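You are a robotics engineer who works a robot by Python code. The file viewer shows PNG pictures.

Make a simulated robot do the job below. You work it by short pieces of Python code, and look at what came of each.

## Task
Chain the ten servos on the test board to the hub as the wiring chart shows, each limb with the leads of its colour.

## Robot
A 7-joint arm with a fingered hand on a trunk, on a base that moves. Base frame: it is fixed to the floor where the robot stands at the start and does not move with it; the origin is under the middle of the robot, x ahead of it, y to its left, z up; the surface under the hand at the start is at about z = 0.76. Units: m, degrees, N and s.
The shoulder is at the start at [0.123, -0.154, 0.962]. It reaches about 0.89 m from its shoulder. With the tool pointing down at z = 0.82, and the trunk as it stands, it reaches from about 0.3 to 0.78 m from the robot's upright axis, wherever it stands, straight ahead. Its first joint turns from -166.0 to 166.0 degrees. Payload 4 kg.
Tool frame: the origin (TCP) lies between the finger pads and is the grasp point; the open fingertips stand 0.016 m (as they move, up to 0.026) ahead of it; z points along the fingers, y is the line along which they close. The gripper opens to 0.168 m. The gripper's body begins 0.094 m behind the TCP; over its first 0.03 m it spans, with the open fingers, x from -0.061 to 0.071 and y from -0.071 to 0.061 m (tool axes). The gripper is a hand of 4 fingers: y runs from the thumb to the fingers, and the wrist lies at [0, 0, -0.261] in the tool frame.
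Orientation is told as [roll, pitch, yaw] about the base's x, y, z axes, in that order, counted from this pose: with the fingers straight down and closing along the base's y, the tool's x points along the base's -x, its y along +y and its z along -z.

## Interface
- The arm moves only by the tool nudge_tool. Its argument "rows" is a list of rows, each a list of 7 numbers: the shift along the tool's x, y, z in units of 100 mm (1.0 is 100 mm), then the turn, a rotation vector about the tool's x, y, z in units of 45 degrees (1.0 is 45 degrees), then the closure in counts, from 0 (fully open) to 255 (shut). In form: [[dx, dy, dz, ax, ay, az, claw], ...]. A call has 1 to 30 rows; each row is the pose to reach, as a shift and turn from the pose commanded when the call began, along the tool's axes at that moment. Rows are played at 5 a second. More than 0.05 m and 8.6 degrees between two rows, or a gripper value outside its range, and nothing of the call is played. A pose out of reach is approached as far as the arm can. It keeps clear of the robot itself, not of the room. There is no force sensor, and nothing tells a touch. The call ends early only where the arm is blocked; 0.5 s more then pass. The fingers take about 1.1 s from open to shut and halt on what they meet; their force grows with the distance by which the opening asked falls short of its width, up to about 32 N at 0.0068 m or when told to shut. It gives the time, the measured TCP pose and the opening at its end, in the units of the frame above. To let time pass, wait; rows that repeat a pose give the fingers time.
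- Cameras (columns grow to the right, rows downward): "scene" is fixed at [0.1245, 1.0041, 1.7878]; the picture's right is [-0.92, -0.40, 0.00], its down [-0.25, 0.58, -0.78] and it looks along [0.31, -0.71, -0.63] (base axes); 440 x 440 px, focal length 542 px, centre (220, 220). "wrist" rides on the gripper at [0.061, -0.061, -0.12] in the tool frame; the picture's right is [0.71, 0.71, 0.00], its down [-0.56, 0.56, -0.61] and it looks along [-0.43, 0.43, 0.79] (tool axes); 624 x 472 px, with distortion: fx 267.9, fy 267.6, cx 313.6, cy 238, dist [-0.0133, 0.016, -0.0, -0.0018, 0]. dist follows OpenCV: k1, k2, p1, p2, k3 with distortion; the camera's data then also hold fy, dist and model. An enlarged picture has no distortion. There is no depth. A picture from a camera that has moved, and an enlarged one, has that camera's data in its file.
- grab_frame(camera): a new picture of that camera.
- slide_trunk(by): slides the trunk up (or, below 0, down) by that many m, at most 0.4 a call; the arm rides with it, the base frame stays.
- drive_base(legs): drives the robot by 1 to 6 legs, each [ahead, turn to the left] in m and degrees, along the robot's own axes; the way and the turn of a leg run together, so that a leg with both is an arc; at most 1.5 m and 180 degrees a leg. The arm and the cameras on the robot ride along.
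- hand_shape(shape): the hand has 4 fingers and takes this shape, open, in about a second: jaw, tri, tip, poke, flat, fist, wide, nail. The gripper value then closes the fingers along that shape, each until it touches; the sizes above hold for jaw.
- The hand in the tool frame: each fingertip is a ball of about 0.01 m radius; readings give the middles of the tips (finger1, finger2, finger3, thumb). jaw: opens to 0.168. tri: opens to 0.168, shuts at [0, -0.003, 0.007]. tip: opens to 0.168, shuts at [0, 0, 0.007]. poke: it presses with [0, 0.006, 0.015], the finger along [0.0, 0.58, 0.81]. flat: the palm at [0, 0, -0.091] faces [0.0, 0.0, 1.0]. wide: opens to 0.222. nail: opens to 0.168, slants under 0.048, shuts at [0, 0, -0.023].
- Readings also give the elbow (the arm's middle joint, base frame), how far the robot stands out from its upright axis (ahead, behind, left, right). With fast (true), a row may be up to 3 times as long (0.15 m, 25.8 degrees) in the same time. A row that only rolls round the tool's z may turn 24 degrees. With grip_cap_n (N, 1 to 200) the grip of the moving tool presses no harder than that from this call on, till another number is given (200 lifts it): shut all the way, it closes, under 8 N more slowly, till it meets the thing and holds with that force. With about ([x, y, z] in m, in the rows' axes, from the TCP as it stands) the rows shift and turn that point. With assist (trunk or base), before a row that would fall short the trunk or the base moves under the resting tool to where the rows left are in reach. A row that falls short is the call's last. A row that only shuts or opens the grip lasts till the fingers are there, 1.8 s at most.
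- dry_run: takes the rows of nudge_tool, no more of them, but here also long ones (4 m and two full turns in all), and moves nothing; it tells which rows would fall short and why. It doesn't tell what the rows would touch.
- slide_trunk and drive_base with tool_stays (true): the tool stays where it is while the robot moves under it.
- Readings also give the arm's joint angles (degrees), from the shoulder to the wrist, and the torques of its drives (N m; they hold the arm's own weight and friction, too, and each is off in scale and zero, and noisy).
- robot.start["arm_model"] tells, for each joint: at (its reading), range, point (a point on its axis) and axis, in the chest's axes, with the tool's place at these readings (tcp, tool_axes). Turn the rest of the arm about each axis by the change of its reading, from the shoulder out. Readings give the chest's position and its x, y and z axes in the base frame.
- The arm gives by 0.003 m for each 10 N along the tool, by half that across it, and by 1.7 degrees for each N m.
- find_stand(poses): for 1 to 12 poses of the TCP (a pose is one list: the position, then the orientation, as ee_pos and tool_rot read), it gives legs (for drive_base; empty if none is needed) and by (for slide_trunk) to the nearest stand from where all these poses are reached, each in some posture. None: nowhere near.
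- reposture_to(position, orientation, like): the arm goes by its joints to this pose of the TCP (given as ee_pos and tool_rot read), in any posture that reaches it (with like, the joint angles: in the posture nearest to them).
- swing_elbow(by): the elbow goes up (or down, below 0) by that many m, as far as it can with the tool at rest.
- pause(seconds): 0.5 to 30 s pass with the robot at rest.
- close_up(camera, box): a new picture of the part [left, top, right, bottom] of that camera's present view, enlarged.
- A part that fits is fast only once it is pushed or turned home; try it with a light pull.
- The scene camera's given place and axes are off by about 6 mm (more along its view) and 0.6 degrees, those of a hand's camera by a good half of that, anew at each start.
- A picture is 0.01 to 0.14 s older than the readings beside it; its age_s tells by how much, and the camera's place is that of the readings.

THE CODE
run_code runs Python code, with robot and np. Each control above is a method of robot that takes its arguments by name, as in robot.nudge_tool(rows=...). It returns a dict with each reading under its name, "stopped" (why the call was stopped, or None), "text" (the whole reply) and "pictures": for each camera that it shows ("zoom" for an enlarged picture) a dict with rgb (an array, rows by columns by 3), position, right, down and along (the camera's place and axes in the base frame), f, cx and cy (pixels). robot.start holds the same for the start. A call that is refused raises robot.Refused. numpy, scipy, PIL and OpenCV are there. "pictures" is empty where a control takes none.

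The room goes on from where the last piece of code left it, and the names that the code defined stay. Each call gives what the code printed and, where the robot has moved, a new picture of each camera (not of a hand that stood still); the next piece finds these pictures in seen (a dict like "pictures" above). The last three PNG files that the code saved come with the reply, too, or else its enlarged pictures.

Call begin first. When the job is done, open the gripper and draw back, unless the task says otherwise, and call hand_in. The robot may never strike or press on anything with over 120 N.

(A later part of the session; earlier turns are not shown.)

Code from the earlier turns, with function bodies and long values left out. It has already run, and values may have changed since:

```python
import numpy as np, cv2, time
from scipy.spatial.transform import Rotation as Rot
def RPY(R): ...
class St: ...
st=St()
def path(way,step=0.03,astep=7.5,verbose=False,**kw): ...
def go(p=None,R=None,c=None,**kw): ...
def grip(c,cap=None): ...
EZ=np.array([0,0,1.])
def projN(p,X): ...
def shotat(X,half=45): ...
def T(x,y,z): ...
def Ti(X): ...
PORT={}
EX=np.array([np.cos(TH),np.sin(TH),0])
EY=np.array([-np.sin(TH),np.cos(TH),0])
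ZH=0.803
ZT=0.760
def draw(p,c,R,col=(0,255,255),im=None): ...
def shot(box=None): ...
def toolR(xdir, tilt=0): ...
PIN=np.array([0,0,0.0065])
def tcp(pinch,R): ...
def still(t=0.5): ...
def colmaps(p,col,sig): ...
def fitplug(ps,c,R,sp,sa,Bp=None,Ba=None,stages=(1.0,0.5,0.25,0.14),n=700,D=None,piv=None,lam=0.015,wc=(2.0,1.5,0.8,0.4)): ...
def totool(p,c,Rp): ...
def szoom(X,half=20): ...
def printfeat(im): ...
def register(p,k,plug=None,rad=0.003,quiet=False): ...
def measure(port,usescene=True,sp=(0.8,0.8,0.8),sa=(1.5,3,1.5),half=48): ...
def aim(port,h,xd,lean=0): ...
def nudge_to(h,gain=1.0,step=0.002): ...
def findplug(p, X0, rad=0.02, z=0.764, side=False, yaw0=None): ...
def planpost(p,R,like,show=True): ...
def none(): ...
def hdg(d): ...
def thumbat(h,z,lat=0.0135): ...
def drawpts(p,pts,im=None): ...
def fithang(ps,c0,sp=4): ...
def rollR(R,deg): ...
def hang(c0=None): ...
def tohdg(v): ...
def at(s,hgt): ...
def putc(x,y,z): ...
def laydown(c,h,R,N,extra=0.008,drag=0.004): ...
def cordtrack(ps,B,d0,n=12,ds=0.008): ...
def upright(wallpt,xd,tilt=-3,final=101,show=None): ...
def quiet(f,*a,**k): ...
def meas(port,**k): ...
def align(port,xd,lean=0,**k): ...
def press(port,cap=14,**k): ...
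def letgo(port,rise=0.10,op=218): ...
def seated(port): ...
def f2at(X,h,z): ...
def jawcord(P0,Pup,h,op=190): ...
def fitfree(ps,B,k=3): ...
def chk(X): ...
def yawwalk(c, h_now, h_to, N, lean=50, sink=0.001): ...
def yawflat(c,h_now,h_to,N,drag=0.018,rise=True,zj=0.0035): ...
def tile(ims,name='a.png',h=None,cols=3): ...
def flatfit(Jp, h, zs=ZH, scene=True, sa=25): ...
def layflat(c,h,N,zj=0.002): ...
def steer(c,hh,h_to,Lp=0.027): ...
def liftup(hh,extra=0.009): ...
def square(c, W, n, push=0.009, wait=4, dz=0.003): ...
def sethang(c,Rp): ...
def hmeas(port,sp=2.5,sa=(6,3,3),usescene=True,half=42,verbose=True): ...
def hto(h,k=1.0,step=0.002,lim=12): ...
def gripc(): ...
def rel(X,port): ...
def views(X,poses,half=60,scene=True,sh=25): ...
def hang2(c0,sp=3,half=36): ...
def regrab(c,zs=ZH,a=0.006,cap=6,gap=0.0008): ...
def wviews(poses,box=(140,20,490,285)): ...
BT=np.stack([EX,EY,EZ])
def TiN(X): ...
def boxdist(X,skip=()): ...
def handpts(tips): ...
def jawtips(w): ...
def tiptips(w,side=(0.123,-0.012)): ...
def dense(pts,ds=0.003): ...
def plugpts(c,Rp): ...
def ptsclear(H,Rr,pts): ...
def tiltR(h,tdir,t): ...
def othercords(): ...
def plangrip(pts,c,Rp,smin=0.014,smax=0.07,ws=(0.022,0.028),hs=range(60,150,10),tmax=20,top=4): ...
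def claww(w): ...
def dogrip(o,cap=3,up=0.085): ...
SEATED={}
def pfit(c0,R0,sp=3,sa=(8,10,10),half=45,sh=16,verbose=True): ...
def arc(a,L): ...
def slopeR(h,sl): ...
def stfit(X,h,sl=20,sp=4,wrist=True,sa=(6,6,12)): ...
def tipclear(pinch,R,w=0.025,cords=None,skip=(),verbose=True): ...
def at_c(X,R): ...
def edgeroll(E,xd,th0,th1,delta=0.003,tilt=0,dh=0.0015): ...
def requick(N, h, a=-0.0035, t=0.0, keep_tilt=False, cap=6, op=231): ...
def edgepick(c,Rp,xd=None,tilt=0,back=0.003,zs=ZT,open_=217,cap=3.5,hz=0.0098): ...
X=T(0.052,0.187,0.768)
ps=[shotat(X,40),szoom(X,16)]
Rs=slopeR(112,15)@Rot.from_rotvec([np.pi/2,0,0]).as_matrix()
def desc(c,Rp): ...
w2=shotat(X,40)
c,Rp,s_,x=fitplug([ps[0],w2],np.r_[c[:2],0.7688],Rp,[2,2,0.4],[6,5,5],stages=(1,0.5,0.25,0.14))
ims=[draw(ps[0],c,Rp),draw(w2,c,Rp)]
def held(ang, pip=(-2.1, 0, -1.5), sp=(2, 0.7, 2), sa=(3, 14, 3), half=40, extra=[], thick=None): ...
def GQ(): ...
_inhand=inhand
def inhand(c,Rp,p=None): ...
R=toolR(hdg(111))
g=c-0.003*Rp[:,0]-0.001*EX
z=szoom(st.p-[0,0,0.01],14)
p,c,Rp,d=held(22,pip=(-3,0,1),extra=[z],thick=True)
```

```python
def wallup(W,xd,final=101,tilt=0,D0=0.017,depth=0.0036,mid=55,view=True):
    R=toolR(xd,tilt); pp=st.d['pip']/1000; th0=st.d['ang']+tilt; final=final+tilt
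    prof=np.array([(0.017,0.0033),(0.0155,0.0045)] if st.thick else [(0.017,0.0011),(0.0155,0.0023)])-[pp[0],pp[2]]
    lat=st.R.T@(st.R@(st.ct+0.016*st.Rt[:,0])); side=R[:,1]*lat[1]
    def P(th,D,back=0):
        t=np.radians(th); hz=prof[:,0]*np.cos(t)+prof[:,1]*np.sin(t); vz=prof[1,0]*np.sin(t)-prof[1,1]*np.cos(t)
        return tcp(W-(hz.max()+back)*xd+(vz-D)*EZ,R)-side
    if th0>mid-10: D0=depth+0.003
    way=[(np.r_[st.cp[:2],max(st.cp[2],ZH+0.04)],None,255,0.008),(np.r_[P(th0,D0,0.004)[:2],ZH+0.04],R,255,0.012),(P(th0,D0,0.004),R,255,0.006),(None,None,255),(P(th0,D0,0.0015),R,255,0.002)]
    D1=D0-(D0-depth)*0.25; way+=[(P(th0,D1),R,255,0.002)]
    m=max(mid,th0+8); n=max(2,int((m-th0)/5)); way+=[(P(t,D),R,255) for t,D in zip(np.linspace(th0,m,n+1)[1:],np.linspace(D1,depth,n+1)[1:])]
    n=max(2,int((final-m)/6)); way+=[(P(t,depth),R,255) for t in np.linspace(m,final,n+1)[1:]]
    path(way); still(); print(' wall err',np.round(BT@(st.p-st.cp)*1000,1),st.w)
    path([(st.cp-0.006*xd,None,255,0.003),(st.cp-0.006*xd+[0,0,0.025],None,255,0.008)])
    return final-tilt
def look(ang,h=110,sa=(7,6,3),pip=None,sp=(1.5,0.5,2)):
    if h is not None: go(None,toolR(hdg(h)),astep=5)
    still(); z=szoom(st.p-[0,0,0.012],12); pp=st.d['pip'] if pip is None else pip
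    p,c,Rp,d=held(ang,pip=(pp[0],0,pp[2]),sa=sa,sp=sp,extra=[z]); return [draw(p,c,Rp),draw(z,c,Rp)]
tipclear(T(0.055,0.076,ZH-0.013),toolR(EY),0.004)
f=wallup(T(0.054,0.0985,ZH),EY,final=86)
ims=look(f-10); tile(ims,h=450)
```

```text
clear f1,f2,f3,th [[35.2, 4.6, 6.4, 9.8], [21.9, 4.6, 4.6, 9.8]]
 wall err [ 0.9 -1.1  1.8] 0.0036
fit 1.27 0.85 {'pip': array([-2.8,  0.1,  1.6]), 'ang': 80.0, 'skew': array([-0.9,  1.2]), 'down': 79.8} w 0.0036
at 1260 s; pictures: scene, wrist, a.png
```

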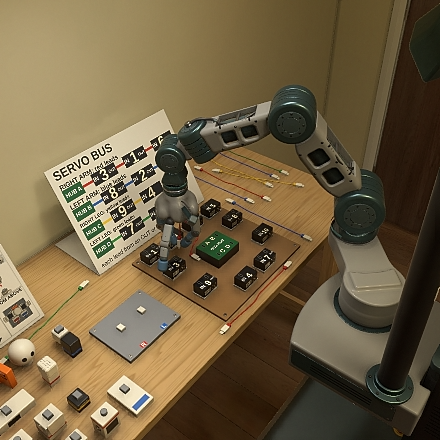

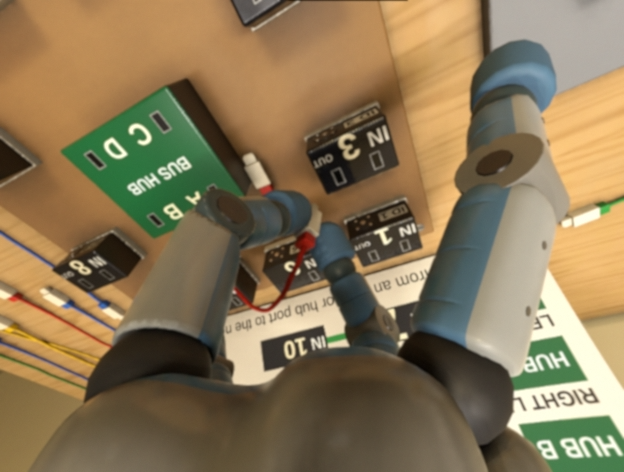

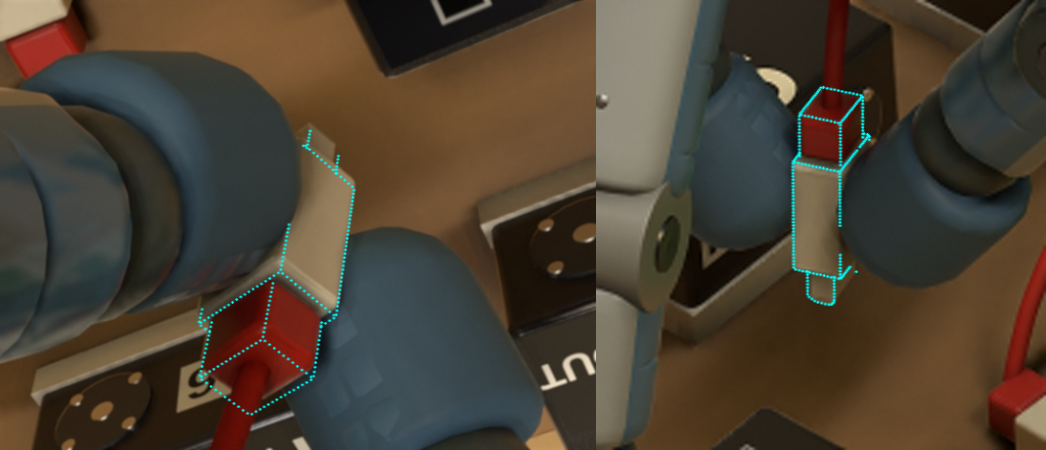

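```python
def unpush(W,xd,final,tilt=0,depth=0.0036):
    R=toolR(xd,tilt); pp=st.d['pip']/1000; th0=st.d['ang']+tilt; v=np.array((0.0155,-0.0045 if st.thick else -0.0023))-[pp[0],pp[2]]
    def P(th,back=0):
        t=np.radians(th); return tcp(W-(v[0]*np.cos(t)+v[1]*np.sin(t)-back)*xd+(v[0]*np.sin(t)-v[1]*np.cos(t)-depth)*EZ,R)
    way=[(np.r_[st.cp[:2],max(st.cp[2],ZH+0.04)],None,255,0.008),(np.r_[P(th0,0.004)[:2],ZH+0.04],R,255,0.012),(P(th0,0.004),R,255,0.006),(None,None,255),(P(th0),R,255,0.002)]
    way+=[(P(t),R,255) for t in np.linspace(th0,final+tilt,5)[1:]]; path(way); still()
    path([(st.cp+0.005*xd,None,255,0.003),(st.cp+0.005*xd+[0,0,0.02],None,255,0.008)])
unpush(T(0.124,0.0688,ZH),EY,66)
grip(255,cap=8); ims=look(72); print(st.w); tile(ims,h=450)
```

```text
fit 1.25 0.87 {'pip': array([-2.3, -0.3,  0.7]), 'ang': 71.1, 'skew': array([ 2., -1.]), 'down': 71.0} w 0.0042
0.0042
at 1269 s; pictures: scene, wrist, a.png
```

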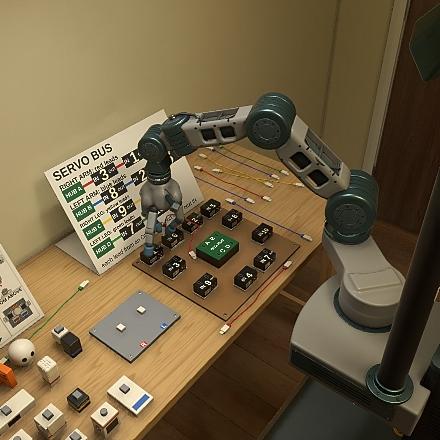

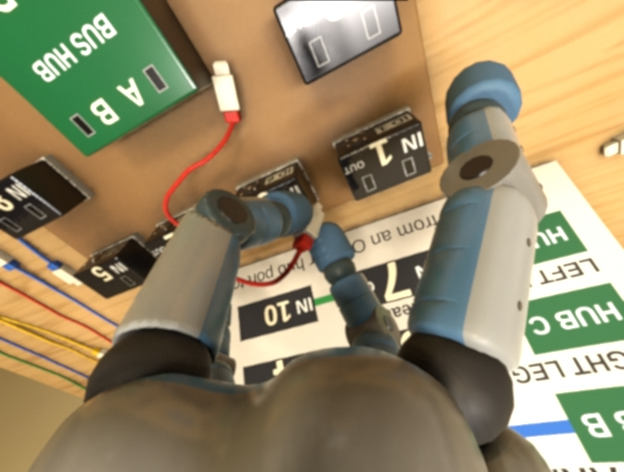

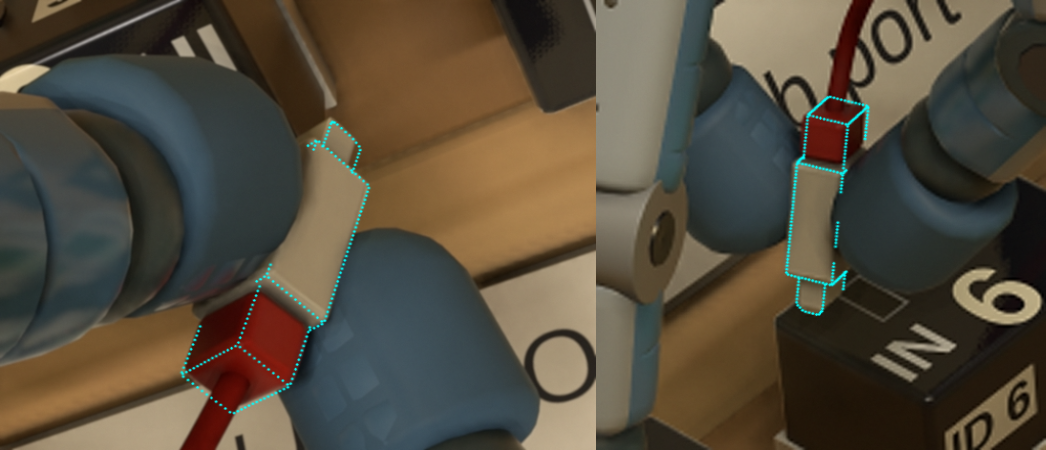

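```python
def tipclear(pinch,R,w=0.025,cords=None,skip=(),verbose=True):
    res=[]
    for side in ((0.123,-0.012),(0.11,-0.003),(0.097,0.005)):
        P,Rr,F=handpts(tiptips(w,side)); H=tcp(pinch,R)+P@R.T; b=boxdist(H,skip)-Rr
        res.append([b[F==k].min() for k in range(4)])
        if cords is not None: res.append([ptsclear(H[F==k],Rr[F==k],cords)-0.0015 for k in range(4)])
    res=np.round(np.array(res)*1000,1)
    if verbose: print(' clear f1,f2,f3,th',res.tolist())
    return res
for yw in (90,87,85):
    pp,R=aim('6i',-0.007,hdg(yw)); print(yw,round(tohdg(R[:,0]),1),np.round(RPY(R),1)); tipclear(pp+R@PIN,R,0.005)
pp,R=aim('6i',0.02,hdg(86.5))
path([(T(0.10,0.06,0.91),None,255,0.01),(T(0.10,0.06,0.91),R,255)],astep=4); still()
Z=szoom(T(0.08,0.03,0.84),40); W=shot()
path([(np.r_[pp[:2],0.88],R,255,0.008),(pp,R,255,0.008)]); still()
Z2=szoom(T(0.08,0.03,0.84),40)
ims=meas('6i',sa=(2,4,2))
tile([Z,W,Z2]+ims,h=450)
```

```text
90 179.7 [ -2.1 -18.9 -15.8]
 clear f1,f2,f3,th [[1.5, 1.7, 10.4, 2.6], [1.1, 1.7, 12.2, 2.6], [0.7, 1.7, 14.7, 2.6]]
87 176.7 [ -2.1 -18.9 -18.8]
 clear f1,f2,f3,th [[7.9, 1.7, 10.5, 2.6], [6.8, 1.7, 12.3, 2.6], [5.2, 1.7, 14.8, 2.6]]
85 174.7 [ -2.1 -18.9 -20.8]
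 clear f1,f2,f3,th [[12.2, 1.7, 10.7, 2.6], [8.6, 1.7, 12.5, 2.6], [5.2, 1.7, 15.0, 2.6]]
  tip [ 0.4 -0.9 20.6] lean [-0.3 -2.6] yaw -4.4 pip [-2.4 -1.   0.5] ang 70.9 cc 0.72 err [-0.4  0.   0.5]
at 1278 s; pictures: scene, wrist, a.png
```

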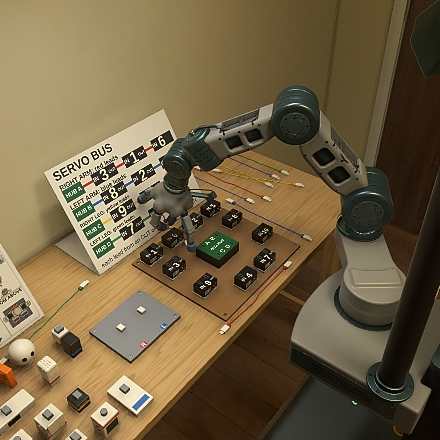

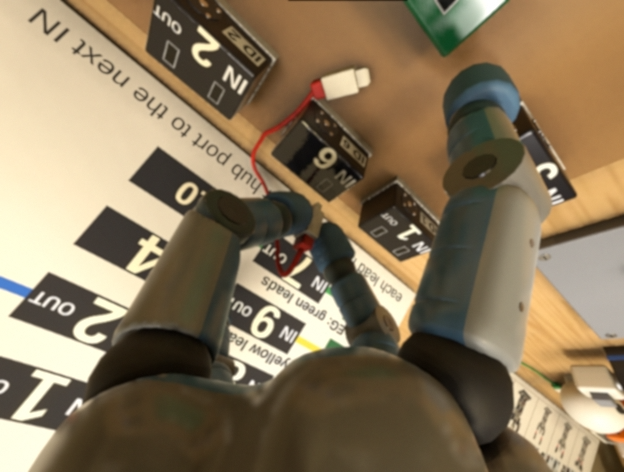

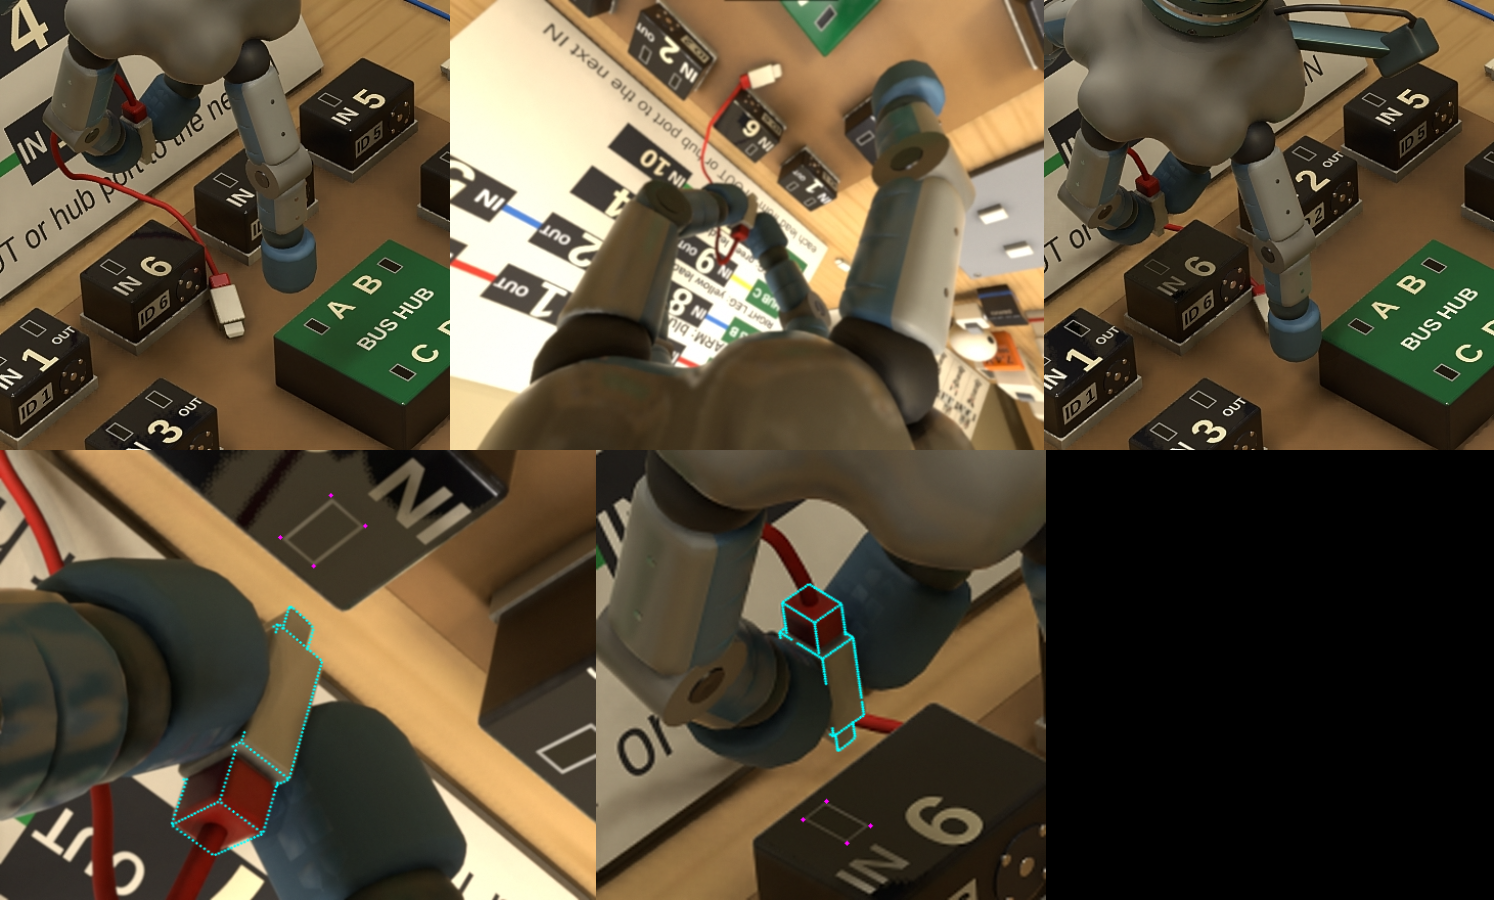

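```python
def hang3(c0,r=0.05,rz=0.05,box=None,sh=45,verbose=True):
    a=shotat(c0,90) if box is None else shot(box); z=szoom(c0,sh)
    Ms=[colmaps(p,st.col,max(1,0.0012*p['f']/np.linalg.norm(p['position']-c0))) for p in (a,z)]
    g=np.arange(-r,r,0.0025); G=np.stack(np.meshgrid(g,g,np.arange(-rz,rz,0.0025)),-1).reshape(-1,3)+c0; G=G[G[:,2]>ZT+0.015]
    for k in SEATED: G=G[np.linalg.norm(G-PORT[k]-[0,0,0.01],axis=1)>0.014]
    S=[]
    for p,M in zip((a,z),Ms):
        s=0
        for dz,ch,w in ((0.015,1,2),(0.005,0,1),(-0.005,0,1)):
            uv=projN(p,G+[0,0,dz]).astype(int); ok=(uv[:,0]>=0)&(uv[:,1]>=0)&(uv[:,0]<M.shape[1])&(uv[:,1]<M.shape[0]); uv[~ok]=0
            s=s+w*np.where(ok,M[uv[:,1],uv[:,0],ch],-1)
        S.append(s)
    c1=G[np.argmax(S[0]+1.5*S[1])]; ps=[shotat(c1,26),szoom(c1,14)]
    c,Rp,h=fithang(ps,c1); return c,Rp,h,[draw(p,c,Rp) for p in ps]
st.hold=(st.ct.copy(),st.Rt.copy(),dict(st.d))
path([(st.cp+[0,0,0.06],None,255,0.01),(T(0.07,0.06,1.0),None,255,0.012),(T(0.05,0.08,1.06),None,255,0.01)]); still(1.5)
W=shot(); Z=szoom(st.p-[0,0,0.11],70); print(st.w, st.r['joint angles'])
tile([W,Z],h=600)
```

```text
0.004 [37.3, -81.7, 5.6, 88.6, 46.4, 68.5, -87.0]
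at 1285 s; pictures: scene, wrist, a.png
```

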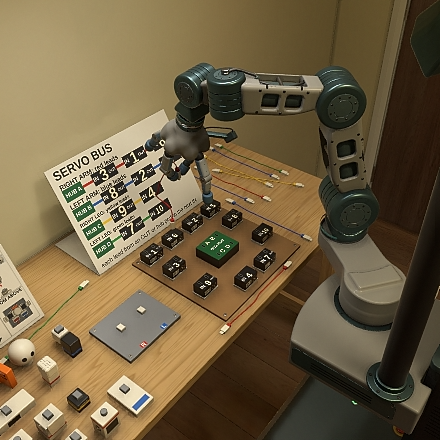

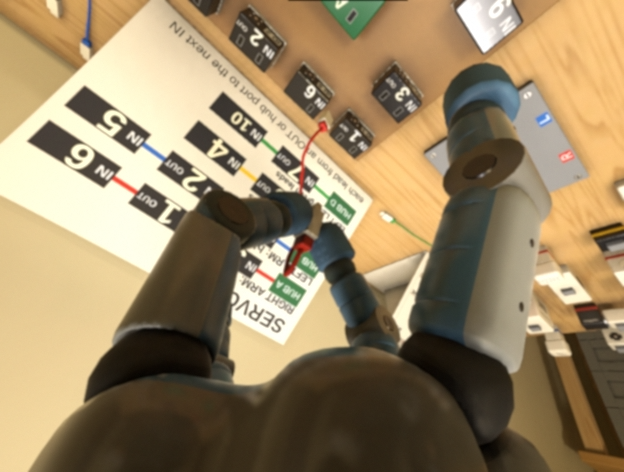

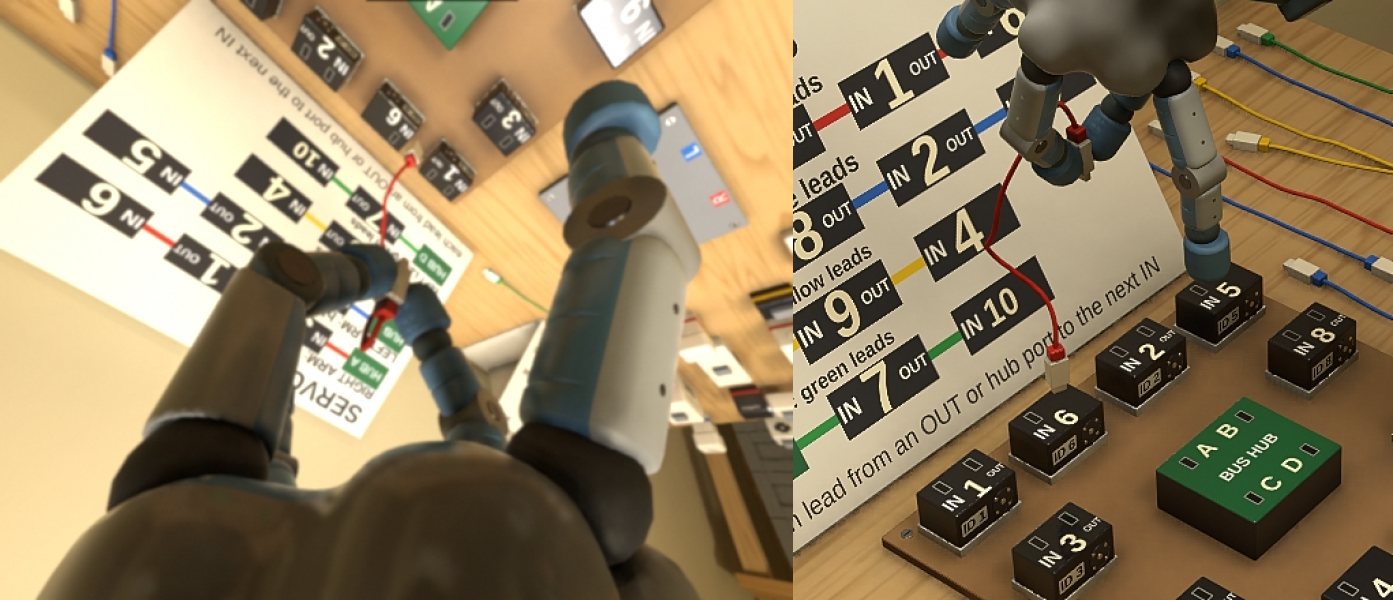

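```python
c,Rp,hh,ims=hang3(T(0.10,0.08,0.87)); print(Ti(st.p)); tile(ims,h=400)
```

```text
hanging at [0.0923 0.0702 0.873 ] face normal 157.9 down 89 fit 2.17
[0.0507 0.0788 1.0609]
at 1285 s; pictures: a.png
```

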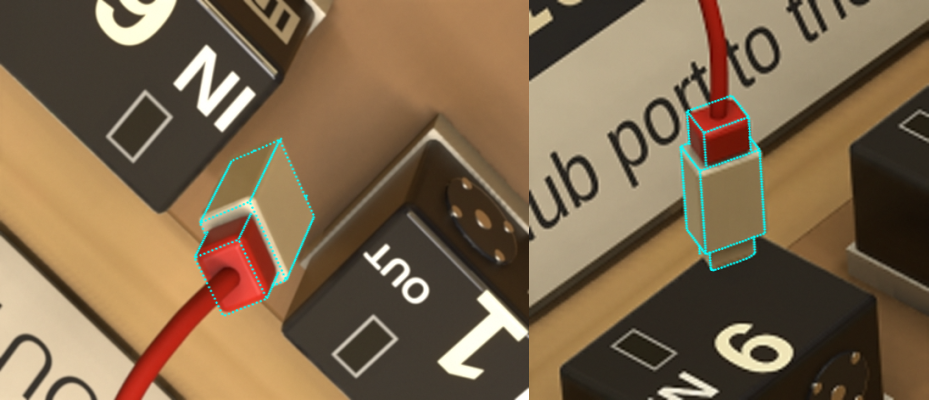

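```python
def land(c,h,N,zj=0.0,extra=0.006):
    off=st.cp-(c+0.014*EZ); L=0.031
    def J(th): t=np.radians(th); return N+L*np.sin(t)*hdg(h)+(L*np.cos(t)+zj*np.sin(t))*EZ+off
    path([(np.r_[J(0)[:2],st.cp[2]],None,255,0.012),(None,None,255),(None,None,255),(J(0)+[0,0,0.015],None,255,0.01)]); still(1.0)
    c1=st.cp-off-0.014*EZ; c2,R2,hh=fithang([shotat(c1,20),szoom(c1,14)],c1,5); off=st.cp-(c2+0.014*EZ)
    if abs((hh-h+90)%180-90)<45: h=h+(hh-h+90)%180-90
    way=[(J(0)+[0,0,0.004],None,255,0.004),(None,None,255),(J(0)+[0,0,0.001],None,255,0.002)]
    way+=[(J(t)+extra*min(1,t/30)*hdg(h),None,255) for t in np.linspace(5,90,14)]+[(J(90)+(extra+0.003)*hdg(h)-[0,0,0.004],None,255)]
    path(way); still(); return st.cp-off,h
Jp,h=land(c,338,T(0.088,0.222,ZT))
z1=szoom(Jp,22)
go(st.cp+0.045*hdg(250)-[0,0,0.004],step=0.004); still(); z2=szoom(Jp,22)
tile([z1,z2,shot()],h=450)
```

```text
hanging at [0.0862 0.2224 0.7912] face normal 160.0 down 88 fit 1.99
at 1301 s; pictures: scene, wrist, a.png
```

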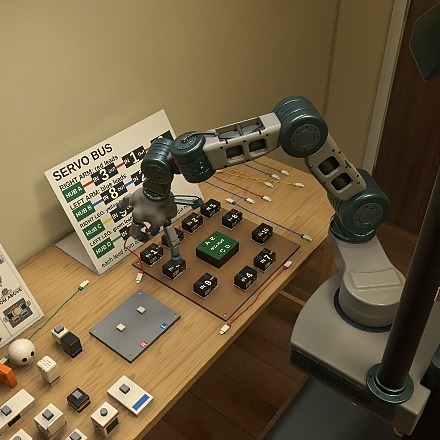

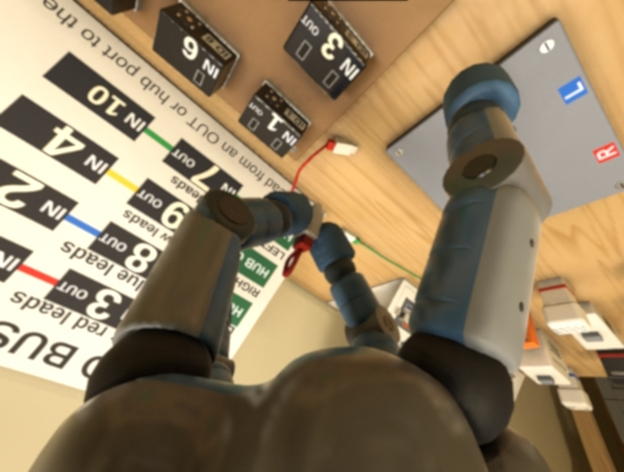

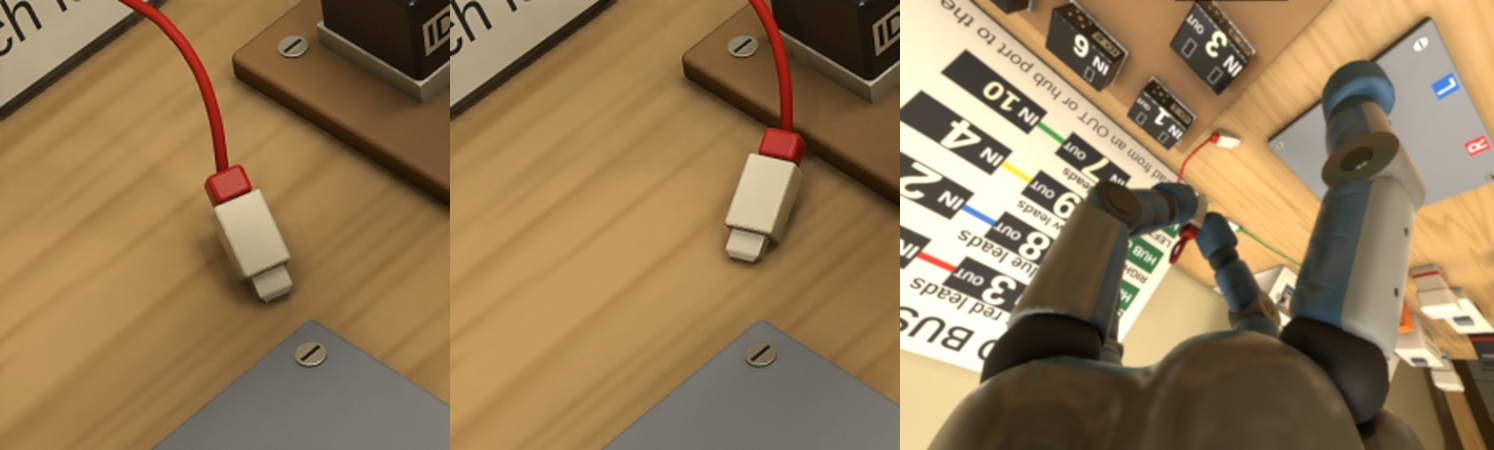

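```python
st.ct,st.Rt,st.d=st.hold[0].copy(),st.hold[1].copy(),dict(st.hold[2])
pp,R=aim('6i',0.012,hdg(87))
path([(T(0.10,0.08,0.89),R,255,0.008),(pp+[0,0,0.015],R,255,0.008),(pp,R,255,0.005)]); still()
ims=meas('6i',sa=(2,4,2),sp=(1.2,1.2,1.2)); Z=szoom(T(0.12,0.13,0.80),40)
assert st.cc>0.5
ims+=align('6i',hdg(87))
tile([Z]+ims,h=450)
```

```text
tip [ 0.4  0.1 12.7] lean [-0.7 -0.9] yaw -4.2 pip [-3.2 -0.6  1.2] ang 70.2 cc 0.73 err [0.8 0.2 1.8]
tool rpy [  1.7 -19.8 -17.7]
  tip [ 0.3 -0.2  4.3] lean [ 0.  -0.1] yaw -3.4 pip [-3.  -0.7  1. ] ang 70.1 cc 0.69 err [ 0.9 -1.6  1. ]
  tip [-0.5  0.3  1.6] lean [ 0.1 -0. ] yaw -3.6 pip [-2.9 -0.7  1. ] ang 70.2 cc 0.7 err [-0.5 -1.4  1.7]
at 1310 s; pictures: scene, wrist, a.png
```

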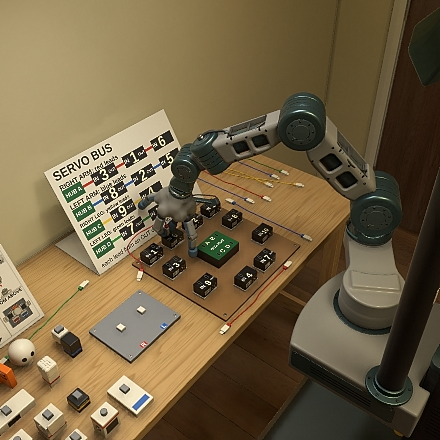

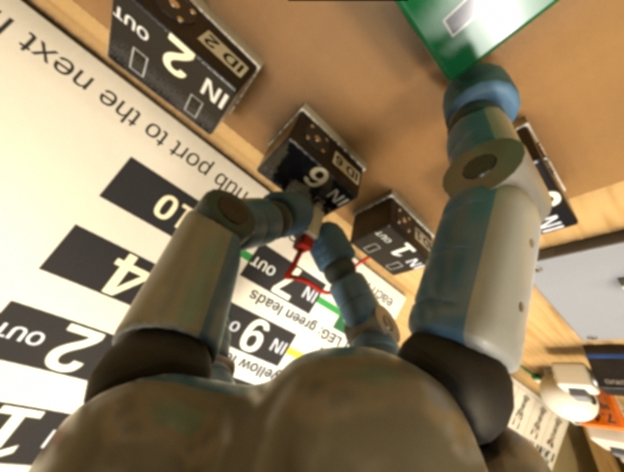

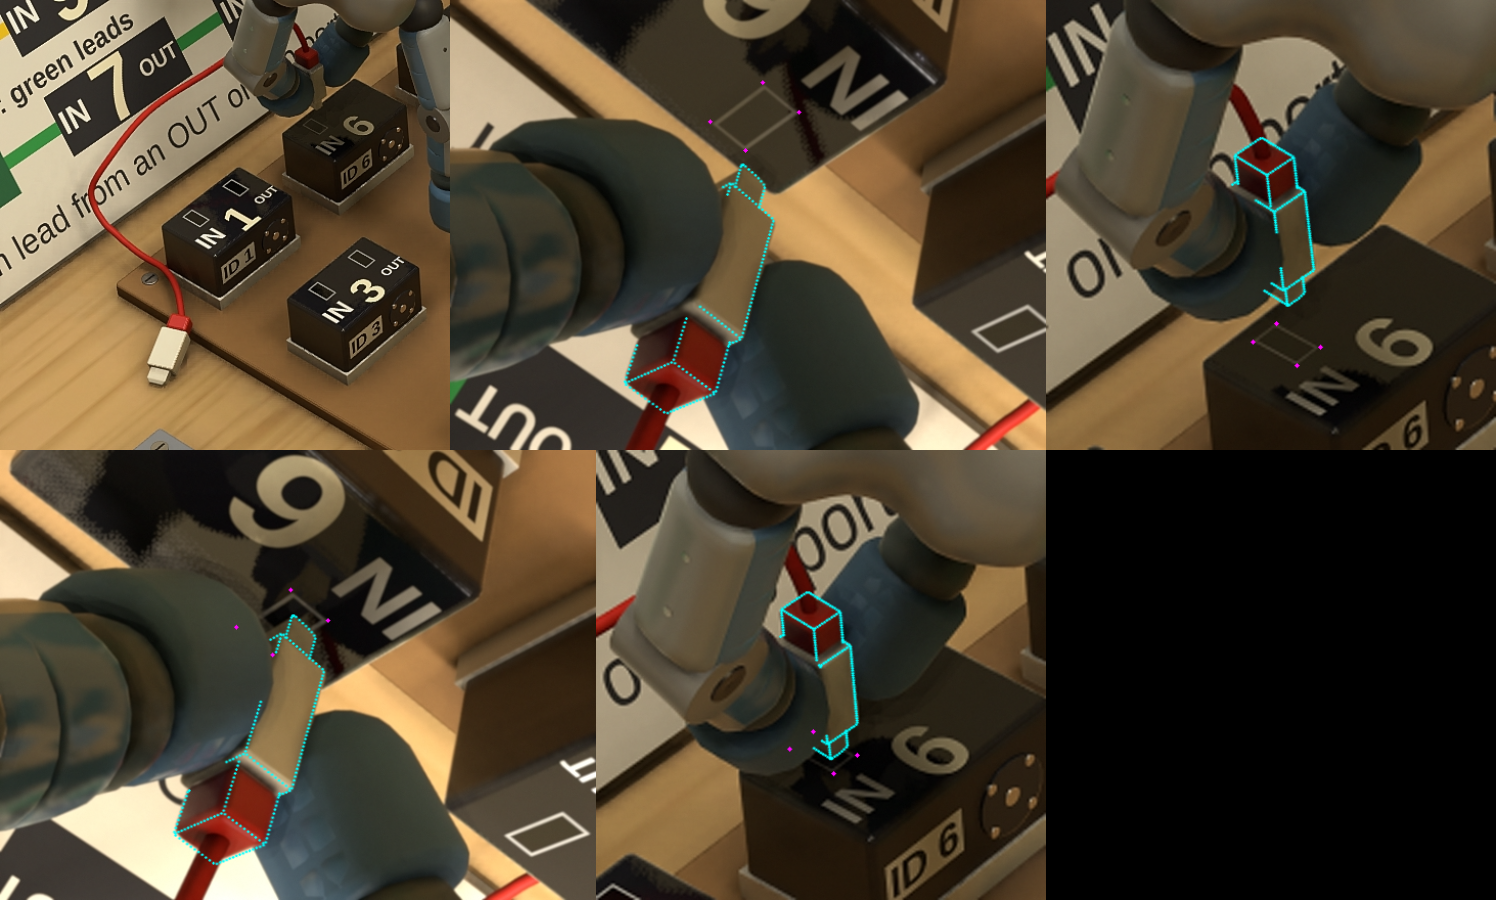

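```python
def press(port,cap=14,**k):
    quiet(nudge_to,-2.2,0.6); grip(255,cap=cap); still(); ims=meas(port,**k)
    gx,gy=(1,0.5) if st.thick else (0.5,1)
    for i in range(9):
        lat=np.clip(st.lean,-4,4)*np.pi/180*0.018*0.8
        go(st.cp+lat[0]*EX*gx+lat[1]*EY*gy-[0,0,0.002]); still(); ims=meas(port,**k); ez=(st.p-st.cp)[2]*1000
        if st.e[2]<-6.4 or ez>9 or np.abs(st.lean).max()>11: break
    return ims
ims=press('6i'); tile(ims,h=450)
```

```text
tip [-0.1  0.1 -1.3] lean [0.2 0.8] yaw -3.3 pip [-2.8 -0.4  1.3] ang 70.3 cc 0.66 err [-0.1 -0.4  2.1]
  tip [-0.5  0.5 -1.7] lean [-0.3  1.3] yaw -2.8 pip [-2.5 -0.5  0.9] ang 69.7 cc 0.64 err [ 0.4 -0.9  3.9]
  tip [ 0.1  0.1 -2.5] lean [0.2 0.5] yaw -2.8 pip [-2.4 -0.5  1.3] ang 70.0 cc 0.67 err [0.  0.4 4.5]
  tip [ 0.6  1.  -3.8] lean [0.8 2. ] yaw -2.9 pip [-1.8 -0.6  0.8] ang 70.5 cc 0.59 err [ 1.3 -0.8  4.5]
  tip [ 1.2  1.5 -6.1] lean [-0.3  2.6] yaw -2.5 pip [-1.8 -0.6  0.6] ang 69.4 cc 0.52 err [ 1.5 -0.9  4.2]
  tip [ 0.6  1.1 -7. ] lean [-0.6  1.2] yaw -2.4 pip [-2.2 -0.5  0.9] ang 69.3 cc 0.55 err [ 0.8 -1.2  5.8]
at 1317 s; pictures: scene, wrist, a.png
```

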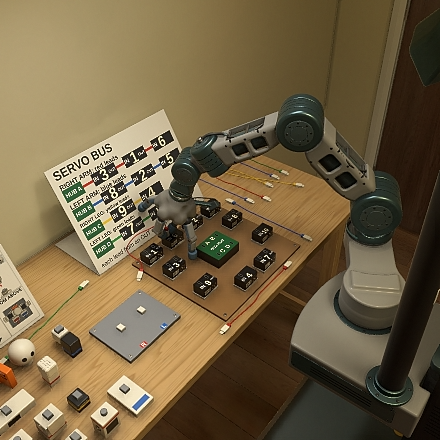

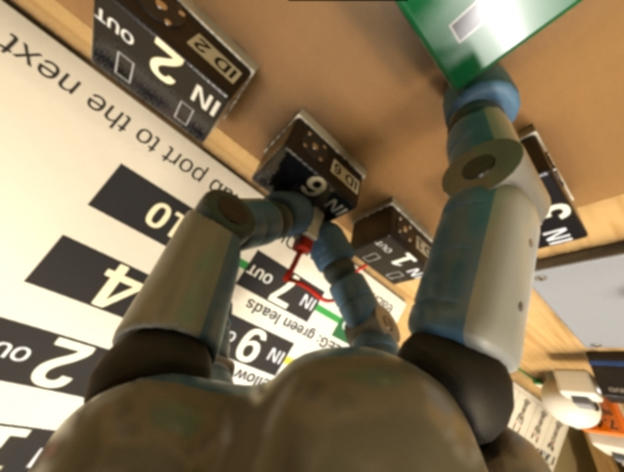

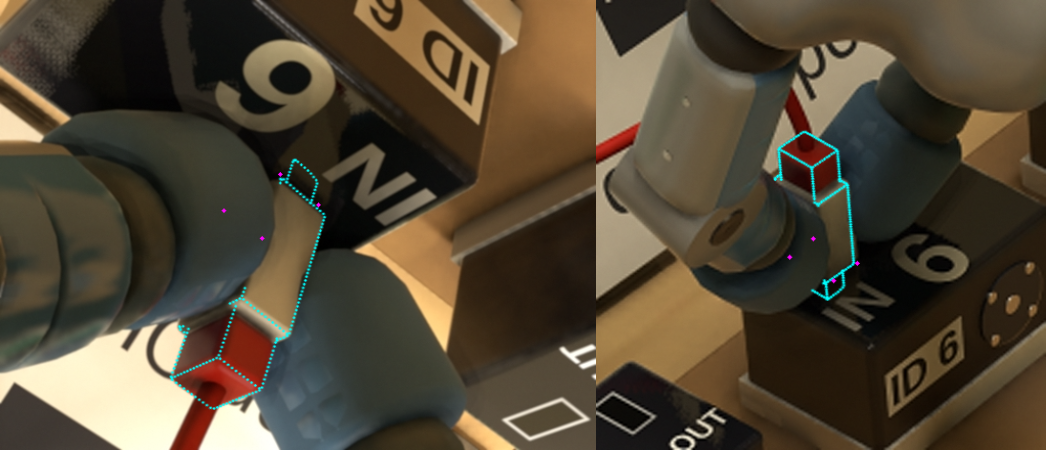

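```python
ims=letgo('6i',op=222); SEATED={'6i':'red'}
Z=szoom(T(0.12,0.13,0.80),40)
go(T(0.09,0.12,0.97),step=0.015); go(None,toolR(hdg(100))); still(); W=shot()
tile(ims+[Z,W],h=450)
```

```text
tip [-0.1  0.5 -5.6] lean [-2.6  0.2] yaw -1.7 pip [-2.5 -1.   0.5] ang 67.7 cc 0.58 err [ 2.1 -1.2 -2.1]
6i seat dz 1.2 tilt [-0.8 -4.7 -2.3] fit 1.42 0.76
at 1331 s; pictures: scene, wrist, a.png
```

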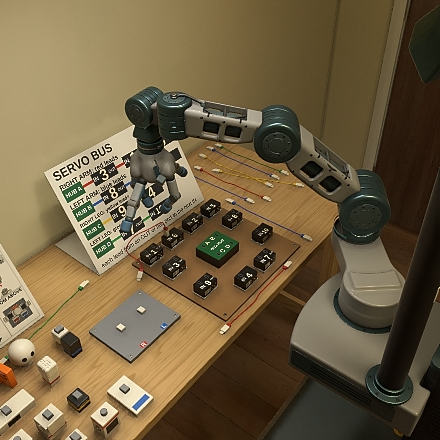

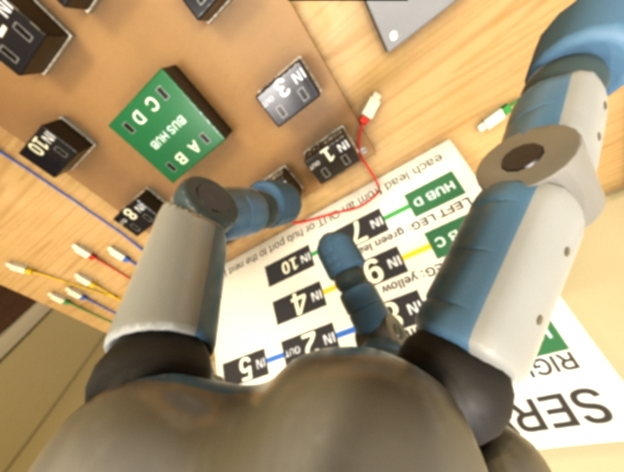

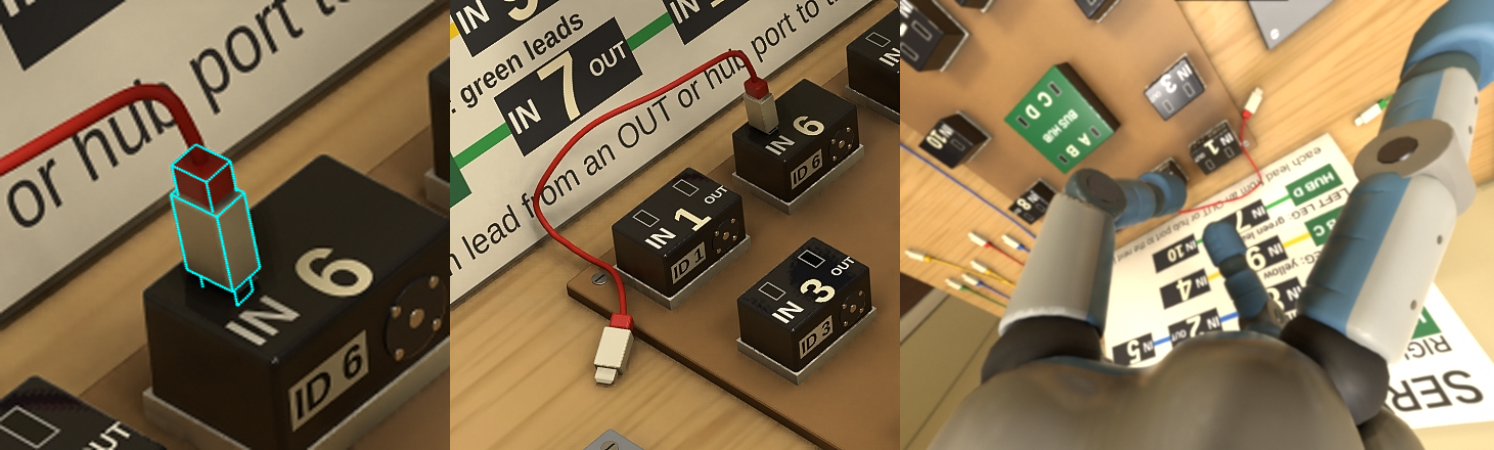

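```python
def letgo(port,rise=0.10,op=218):
    ez=(st.p-st.cp)[2]
    if ez<0.005: go(st.cp-[0,0,0.005-ez]); still(); ez=(st.p-st.cp)[2]
    go(st.cp+[0,0,max(0,ez-0.0015)],step=0.002); still(); print(' unloaded',np.round(BT@(st.p-st.cp)*1000,1))
    grip(op); still(); go(st.cp+[0,0,0.025],step=0.005); go(st.cp+[0,0,rise-0.025],step=0.012); still(); return seated(port)
X=T(0.113,0.19,0.767)
go(T(0.11,0.16,0.90),toolR(hdg(110)),200); still(); w1=shotat(X,36); Wa=shot([150,60,500,325])
go(T(0.10,0.13,0.90),toolR(hdg(80))); still(); w2=shotat(X,36); Wb=shot([150,60,500,325]); z=szoom(X,14); Z=szoom(T(0.14,0.13,0.80),35)
c,Rp,s_,x=fitplug([w1,w2,z],X,slopeR(112,10),[5,5,1.5],[6,10,10],stages=(2,1,0.5,0.25,0.14),wc=(2,2,1.5,0.8,0.4)); desc(c,Rp); print(s_,st.cc)
pts,s=cordtrack([Wa,Wb,Z],c-0.014*Rp[:,0],-Rp[:,0]+0.5*EZ,n=29); print(np.round(TiN(pts[::3]),3))
for h in (85,105,112,118): tipclear(np.r_[(c-0.003*Rp[:,0])[:2],ZT+0.0103],toolR(hdg(h)),cords=dense(pts[3:]))
tile([draw(p,c,Rp) for p in (w1,w2,z)]+[drawpts(p,pts) for p in (Wa,Wb,Z)],h=400)
```

```text
plug [0.1099 0.1869 0.7669] hdg 118.4 slope 12.1 width elev -3.5 normal elev 77.4
1.3152714377077166 0.9603525194149897
[[0.116 0.175 0.77 ]
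 [0.133 0.158 0.77 ]
 [0.156 0.151 0.769]
 [0.179 0.151 0.77 ]
 [0.198 0.149 0.783]
 [0.19  0.144 0.805]
 [0.181 0.132 0.823]
 [0.172 0.112 0.831]
 [0.167 0.088 0.829]
 [0.156 0.069 0.838]]
 clear f1,f2,f3,th [[18.6, 0.1, -5.6, 0.1], [110.6, 12.1, 33.4, 41.0], [9.6, 0.1, -2.9, 0.1], [110.6, 12.1, 34.8, 41.0], [1.6, 0.1, -8.4, 0.1], [110.6, 12.1, 37.5, 41.0]]
 clear f1,f2,f3,th [[9.1, 0.1, -10.1, -2.6], [113.0, 20.3, 5.3, 36.6], [2.3, 0.1, -1.2, -2.6], [113.0, 20.3, 10.4, 36.6], [1.1, 0.1, -8.4, -2.6], [113.0, 20.3, 15.1, 36.6]]
 clear f1,f2,f3,th [[8.6, 0.1, 4.1, -4.8], [113.6, 22.9, -2.0, 34.8], [-0.4, 0.1, -0.4, -4.8], [113.6, 22.9, 2.7, 34.8], [-8.4, 0.1, -8.4, -4.8], [113.6, 22.9, 7.1, 34.8]]
 clear f1,f2,f3,th [[8.6, 0.1, 8.6, -6.7], [113.9, 25.1, -9.1, 33.1], [-0.4, 0.1, -0.4, -6.7], [113.9, 25.1, -4.5, 33.1], [-8.4, 0.1, -8.4, -6.7], [113.9, 25.1, -0.1, 33.1]]
at 1334 s; pictures: scene, wrist, a.png
```

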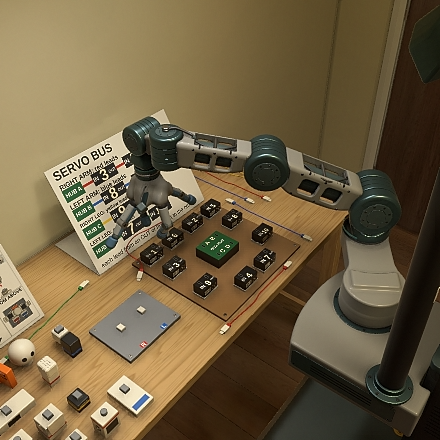

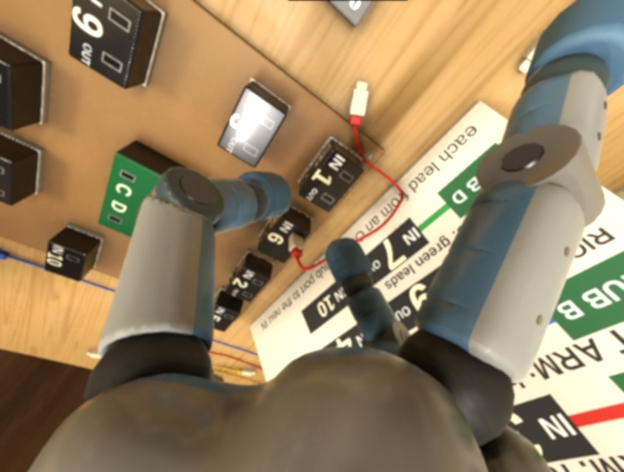

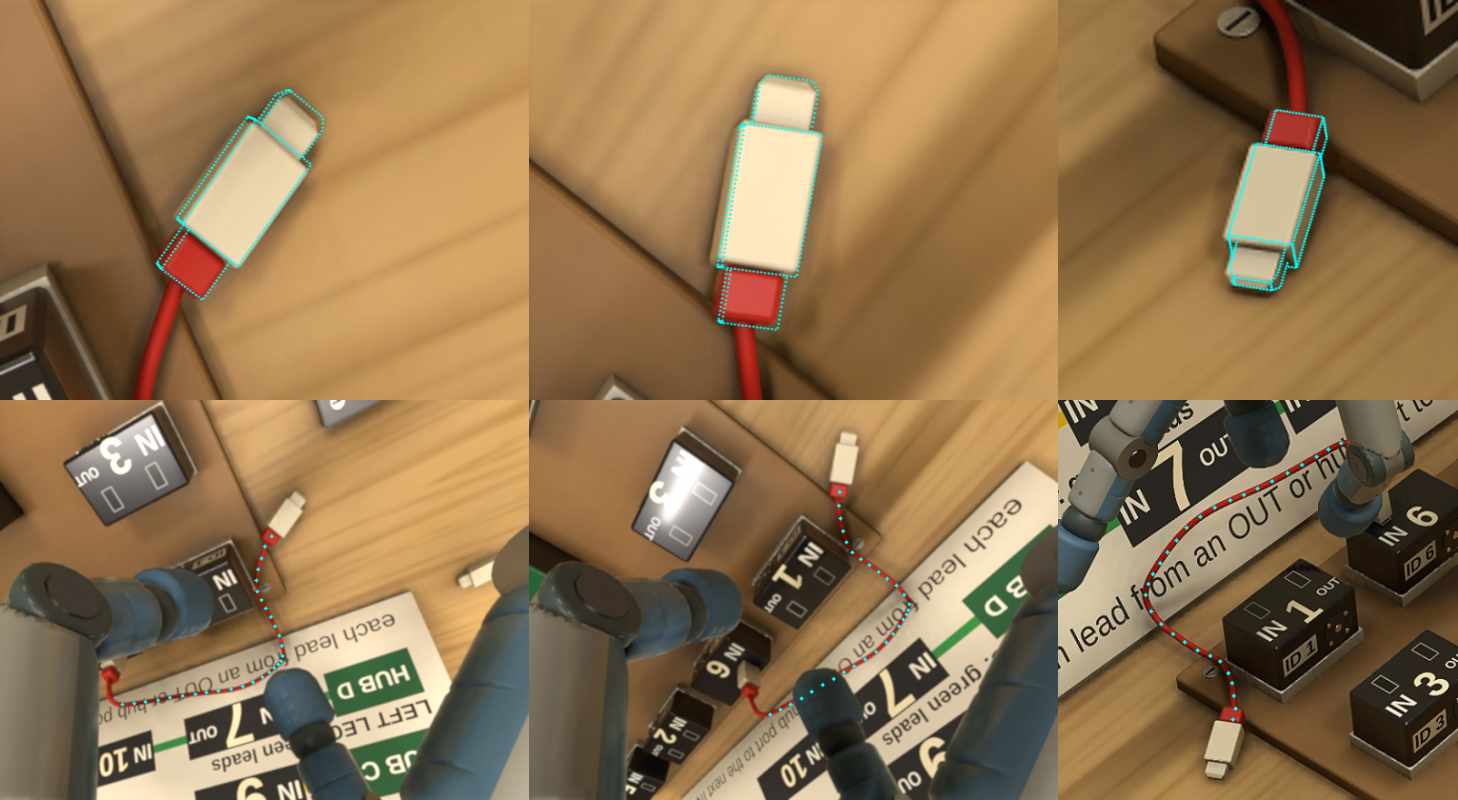

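```python
st.thick=False
R=toolR(hdg(115)); g=c+0.001*Rp[:,0]; g[2]=ZT+0.0102; tipclear(g,R,0.017,cords=dense(pts[3:]))
go(tcp(np.r_[g[:2],0.89],R),R,226)
edgepick(c,Rp,xd=hdg(115),back=-0.001,open_=228,hz=0.0096)
go(st.cp+[0,0,0.012]+0.003*EY,step=0.004); still()
z=szoom(st.p-[0,0,0.01],14); p,c,Rp,d=held(12,pip=(1,0,4),extra=[z],sa=(5,8,4))
tile([draw(p,c,Rp),draw(z,c,Rp),szoom(T(0.14,0.13,0.80),35)],h=450)
```

```text
clear f1,f2,f3,th [[8.5, -0.0, 8.5, -2.4], [116.1, 26.4, -3.3, 34.5], [-0.5, -0.0, -0.5, -2.4], [116.1, 26.4, 2.1, 34.5], [-8.5, -0.0, -8.5, -2.4], [116.1, 26.4, 6.4, 34.5]]
edge grip w 0.0087 err [-0.  -1.1  1.9]
fit 1.77 0.92 {'pip': array([-0.4,  0.9,  5.5]), 'ang': 16.4, 'skew': array([-1.2, -0.9]), 'down': 16.2} w 0.0086
at 1342 s; pictures: scene, wrist, a.png
```

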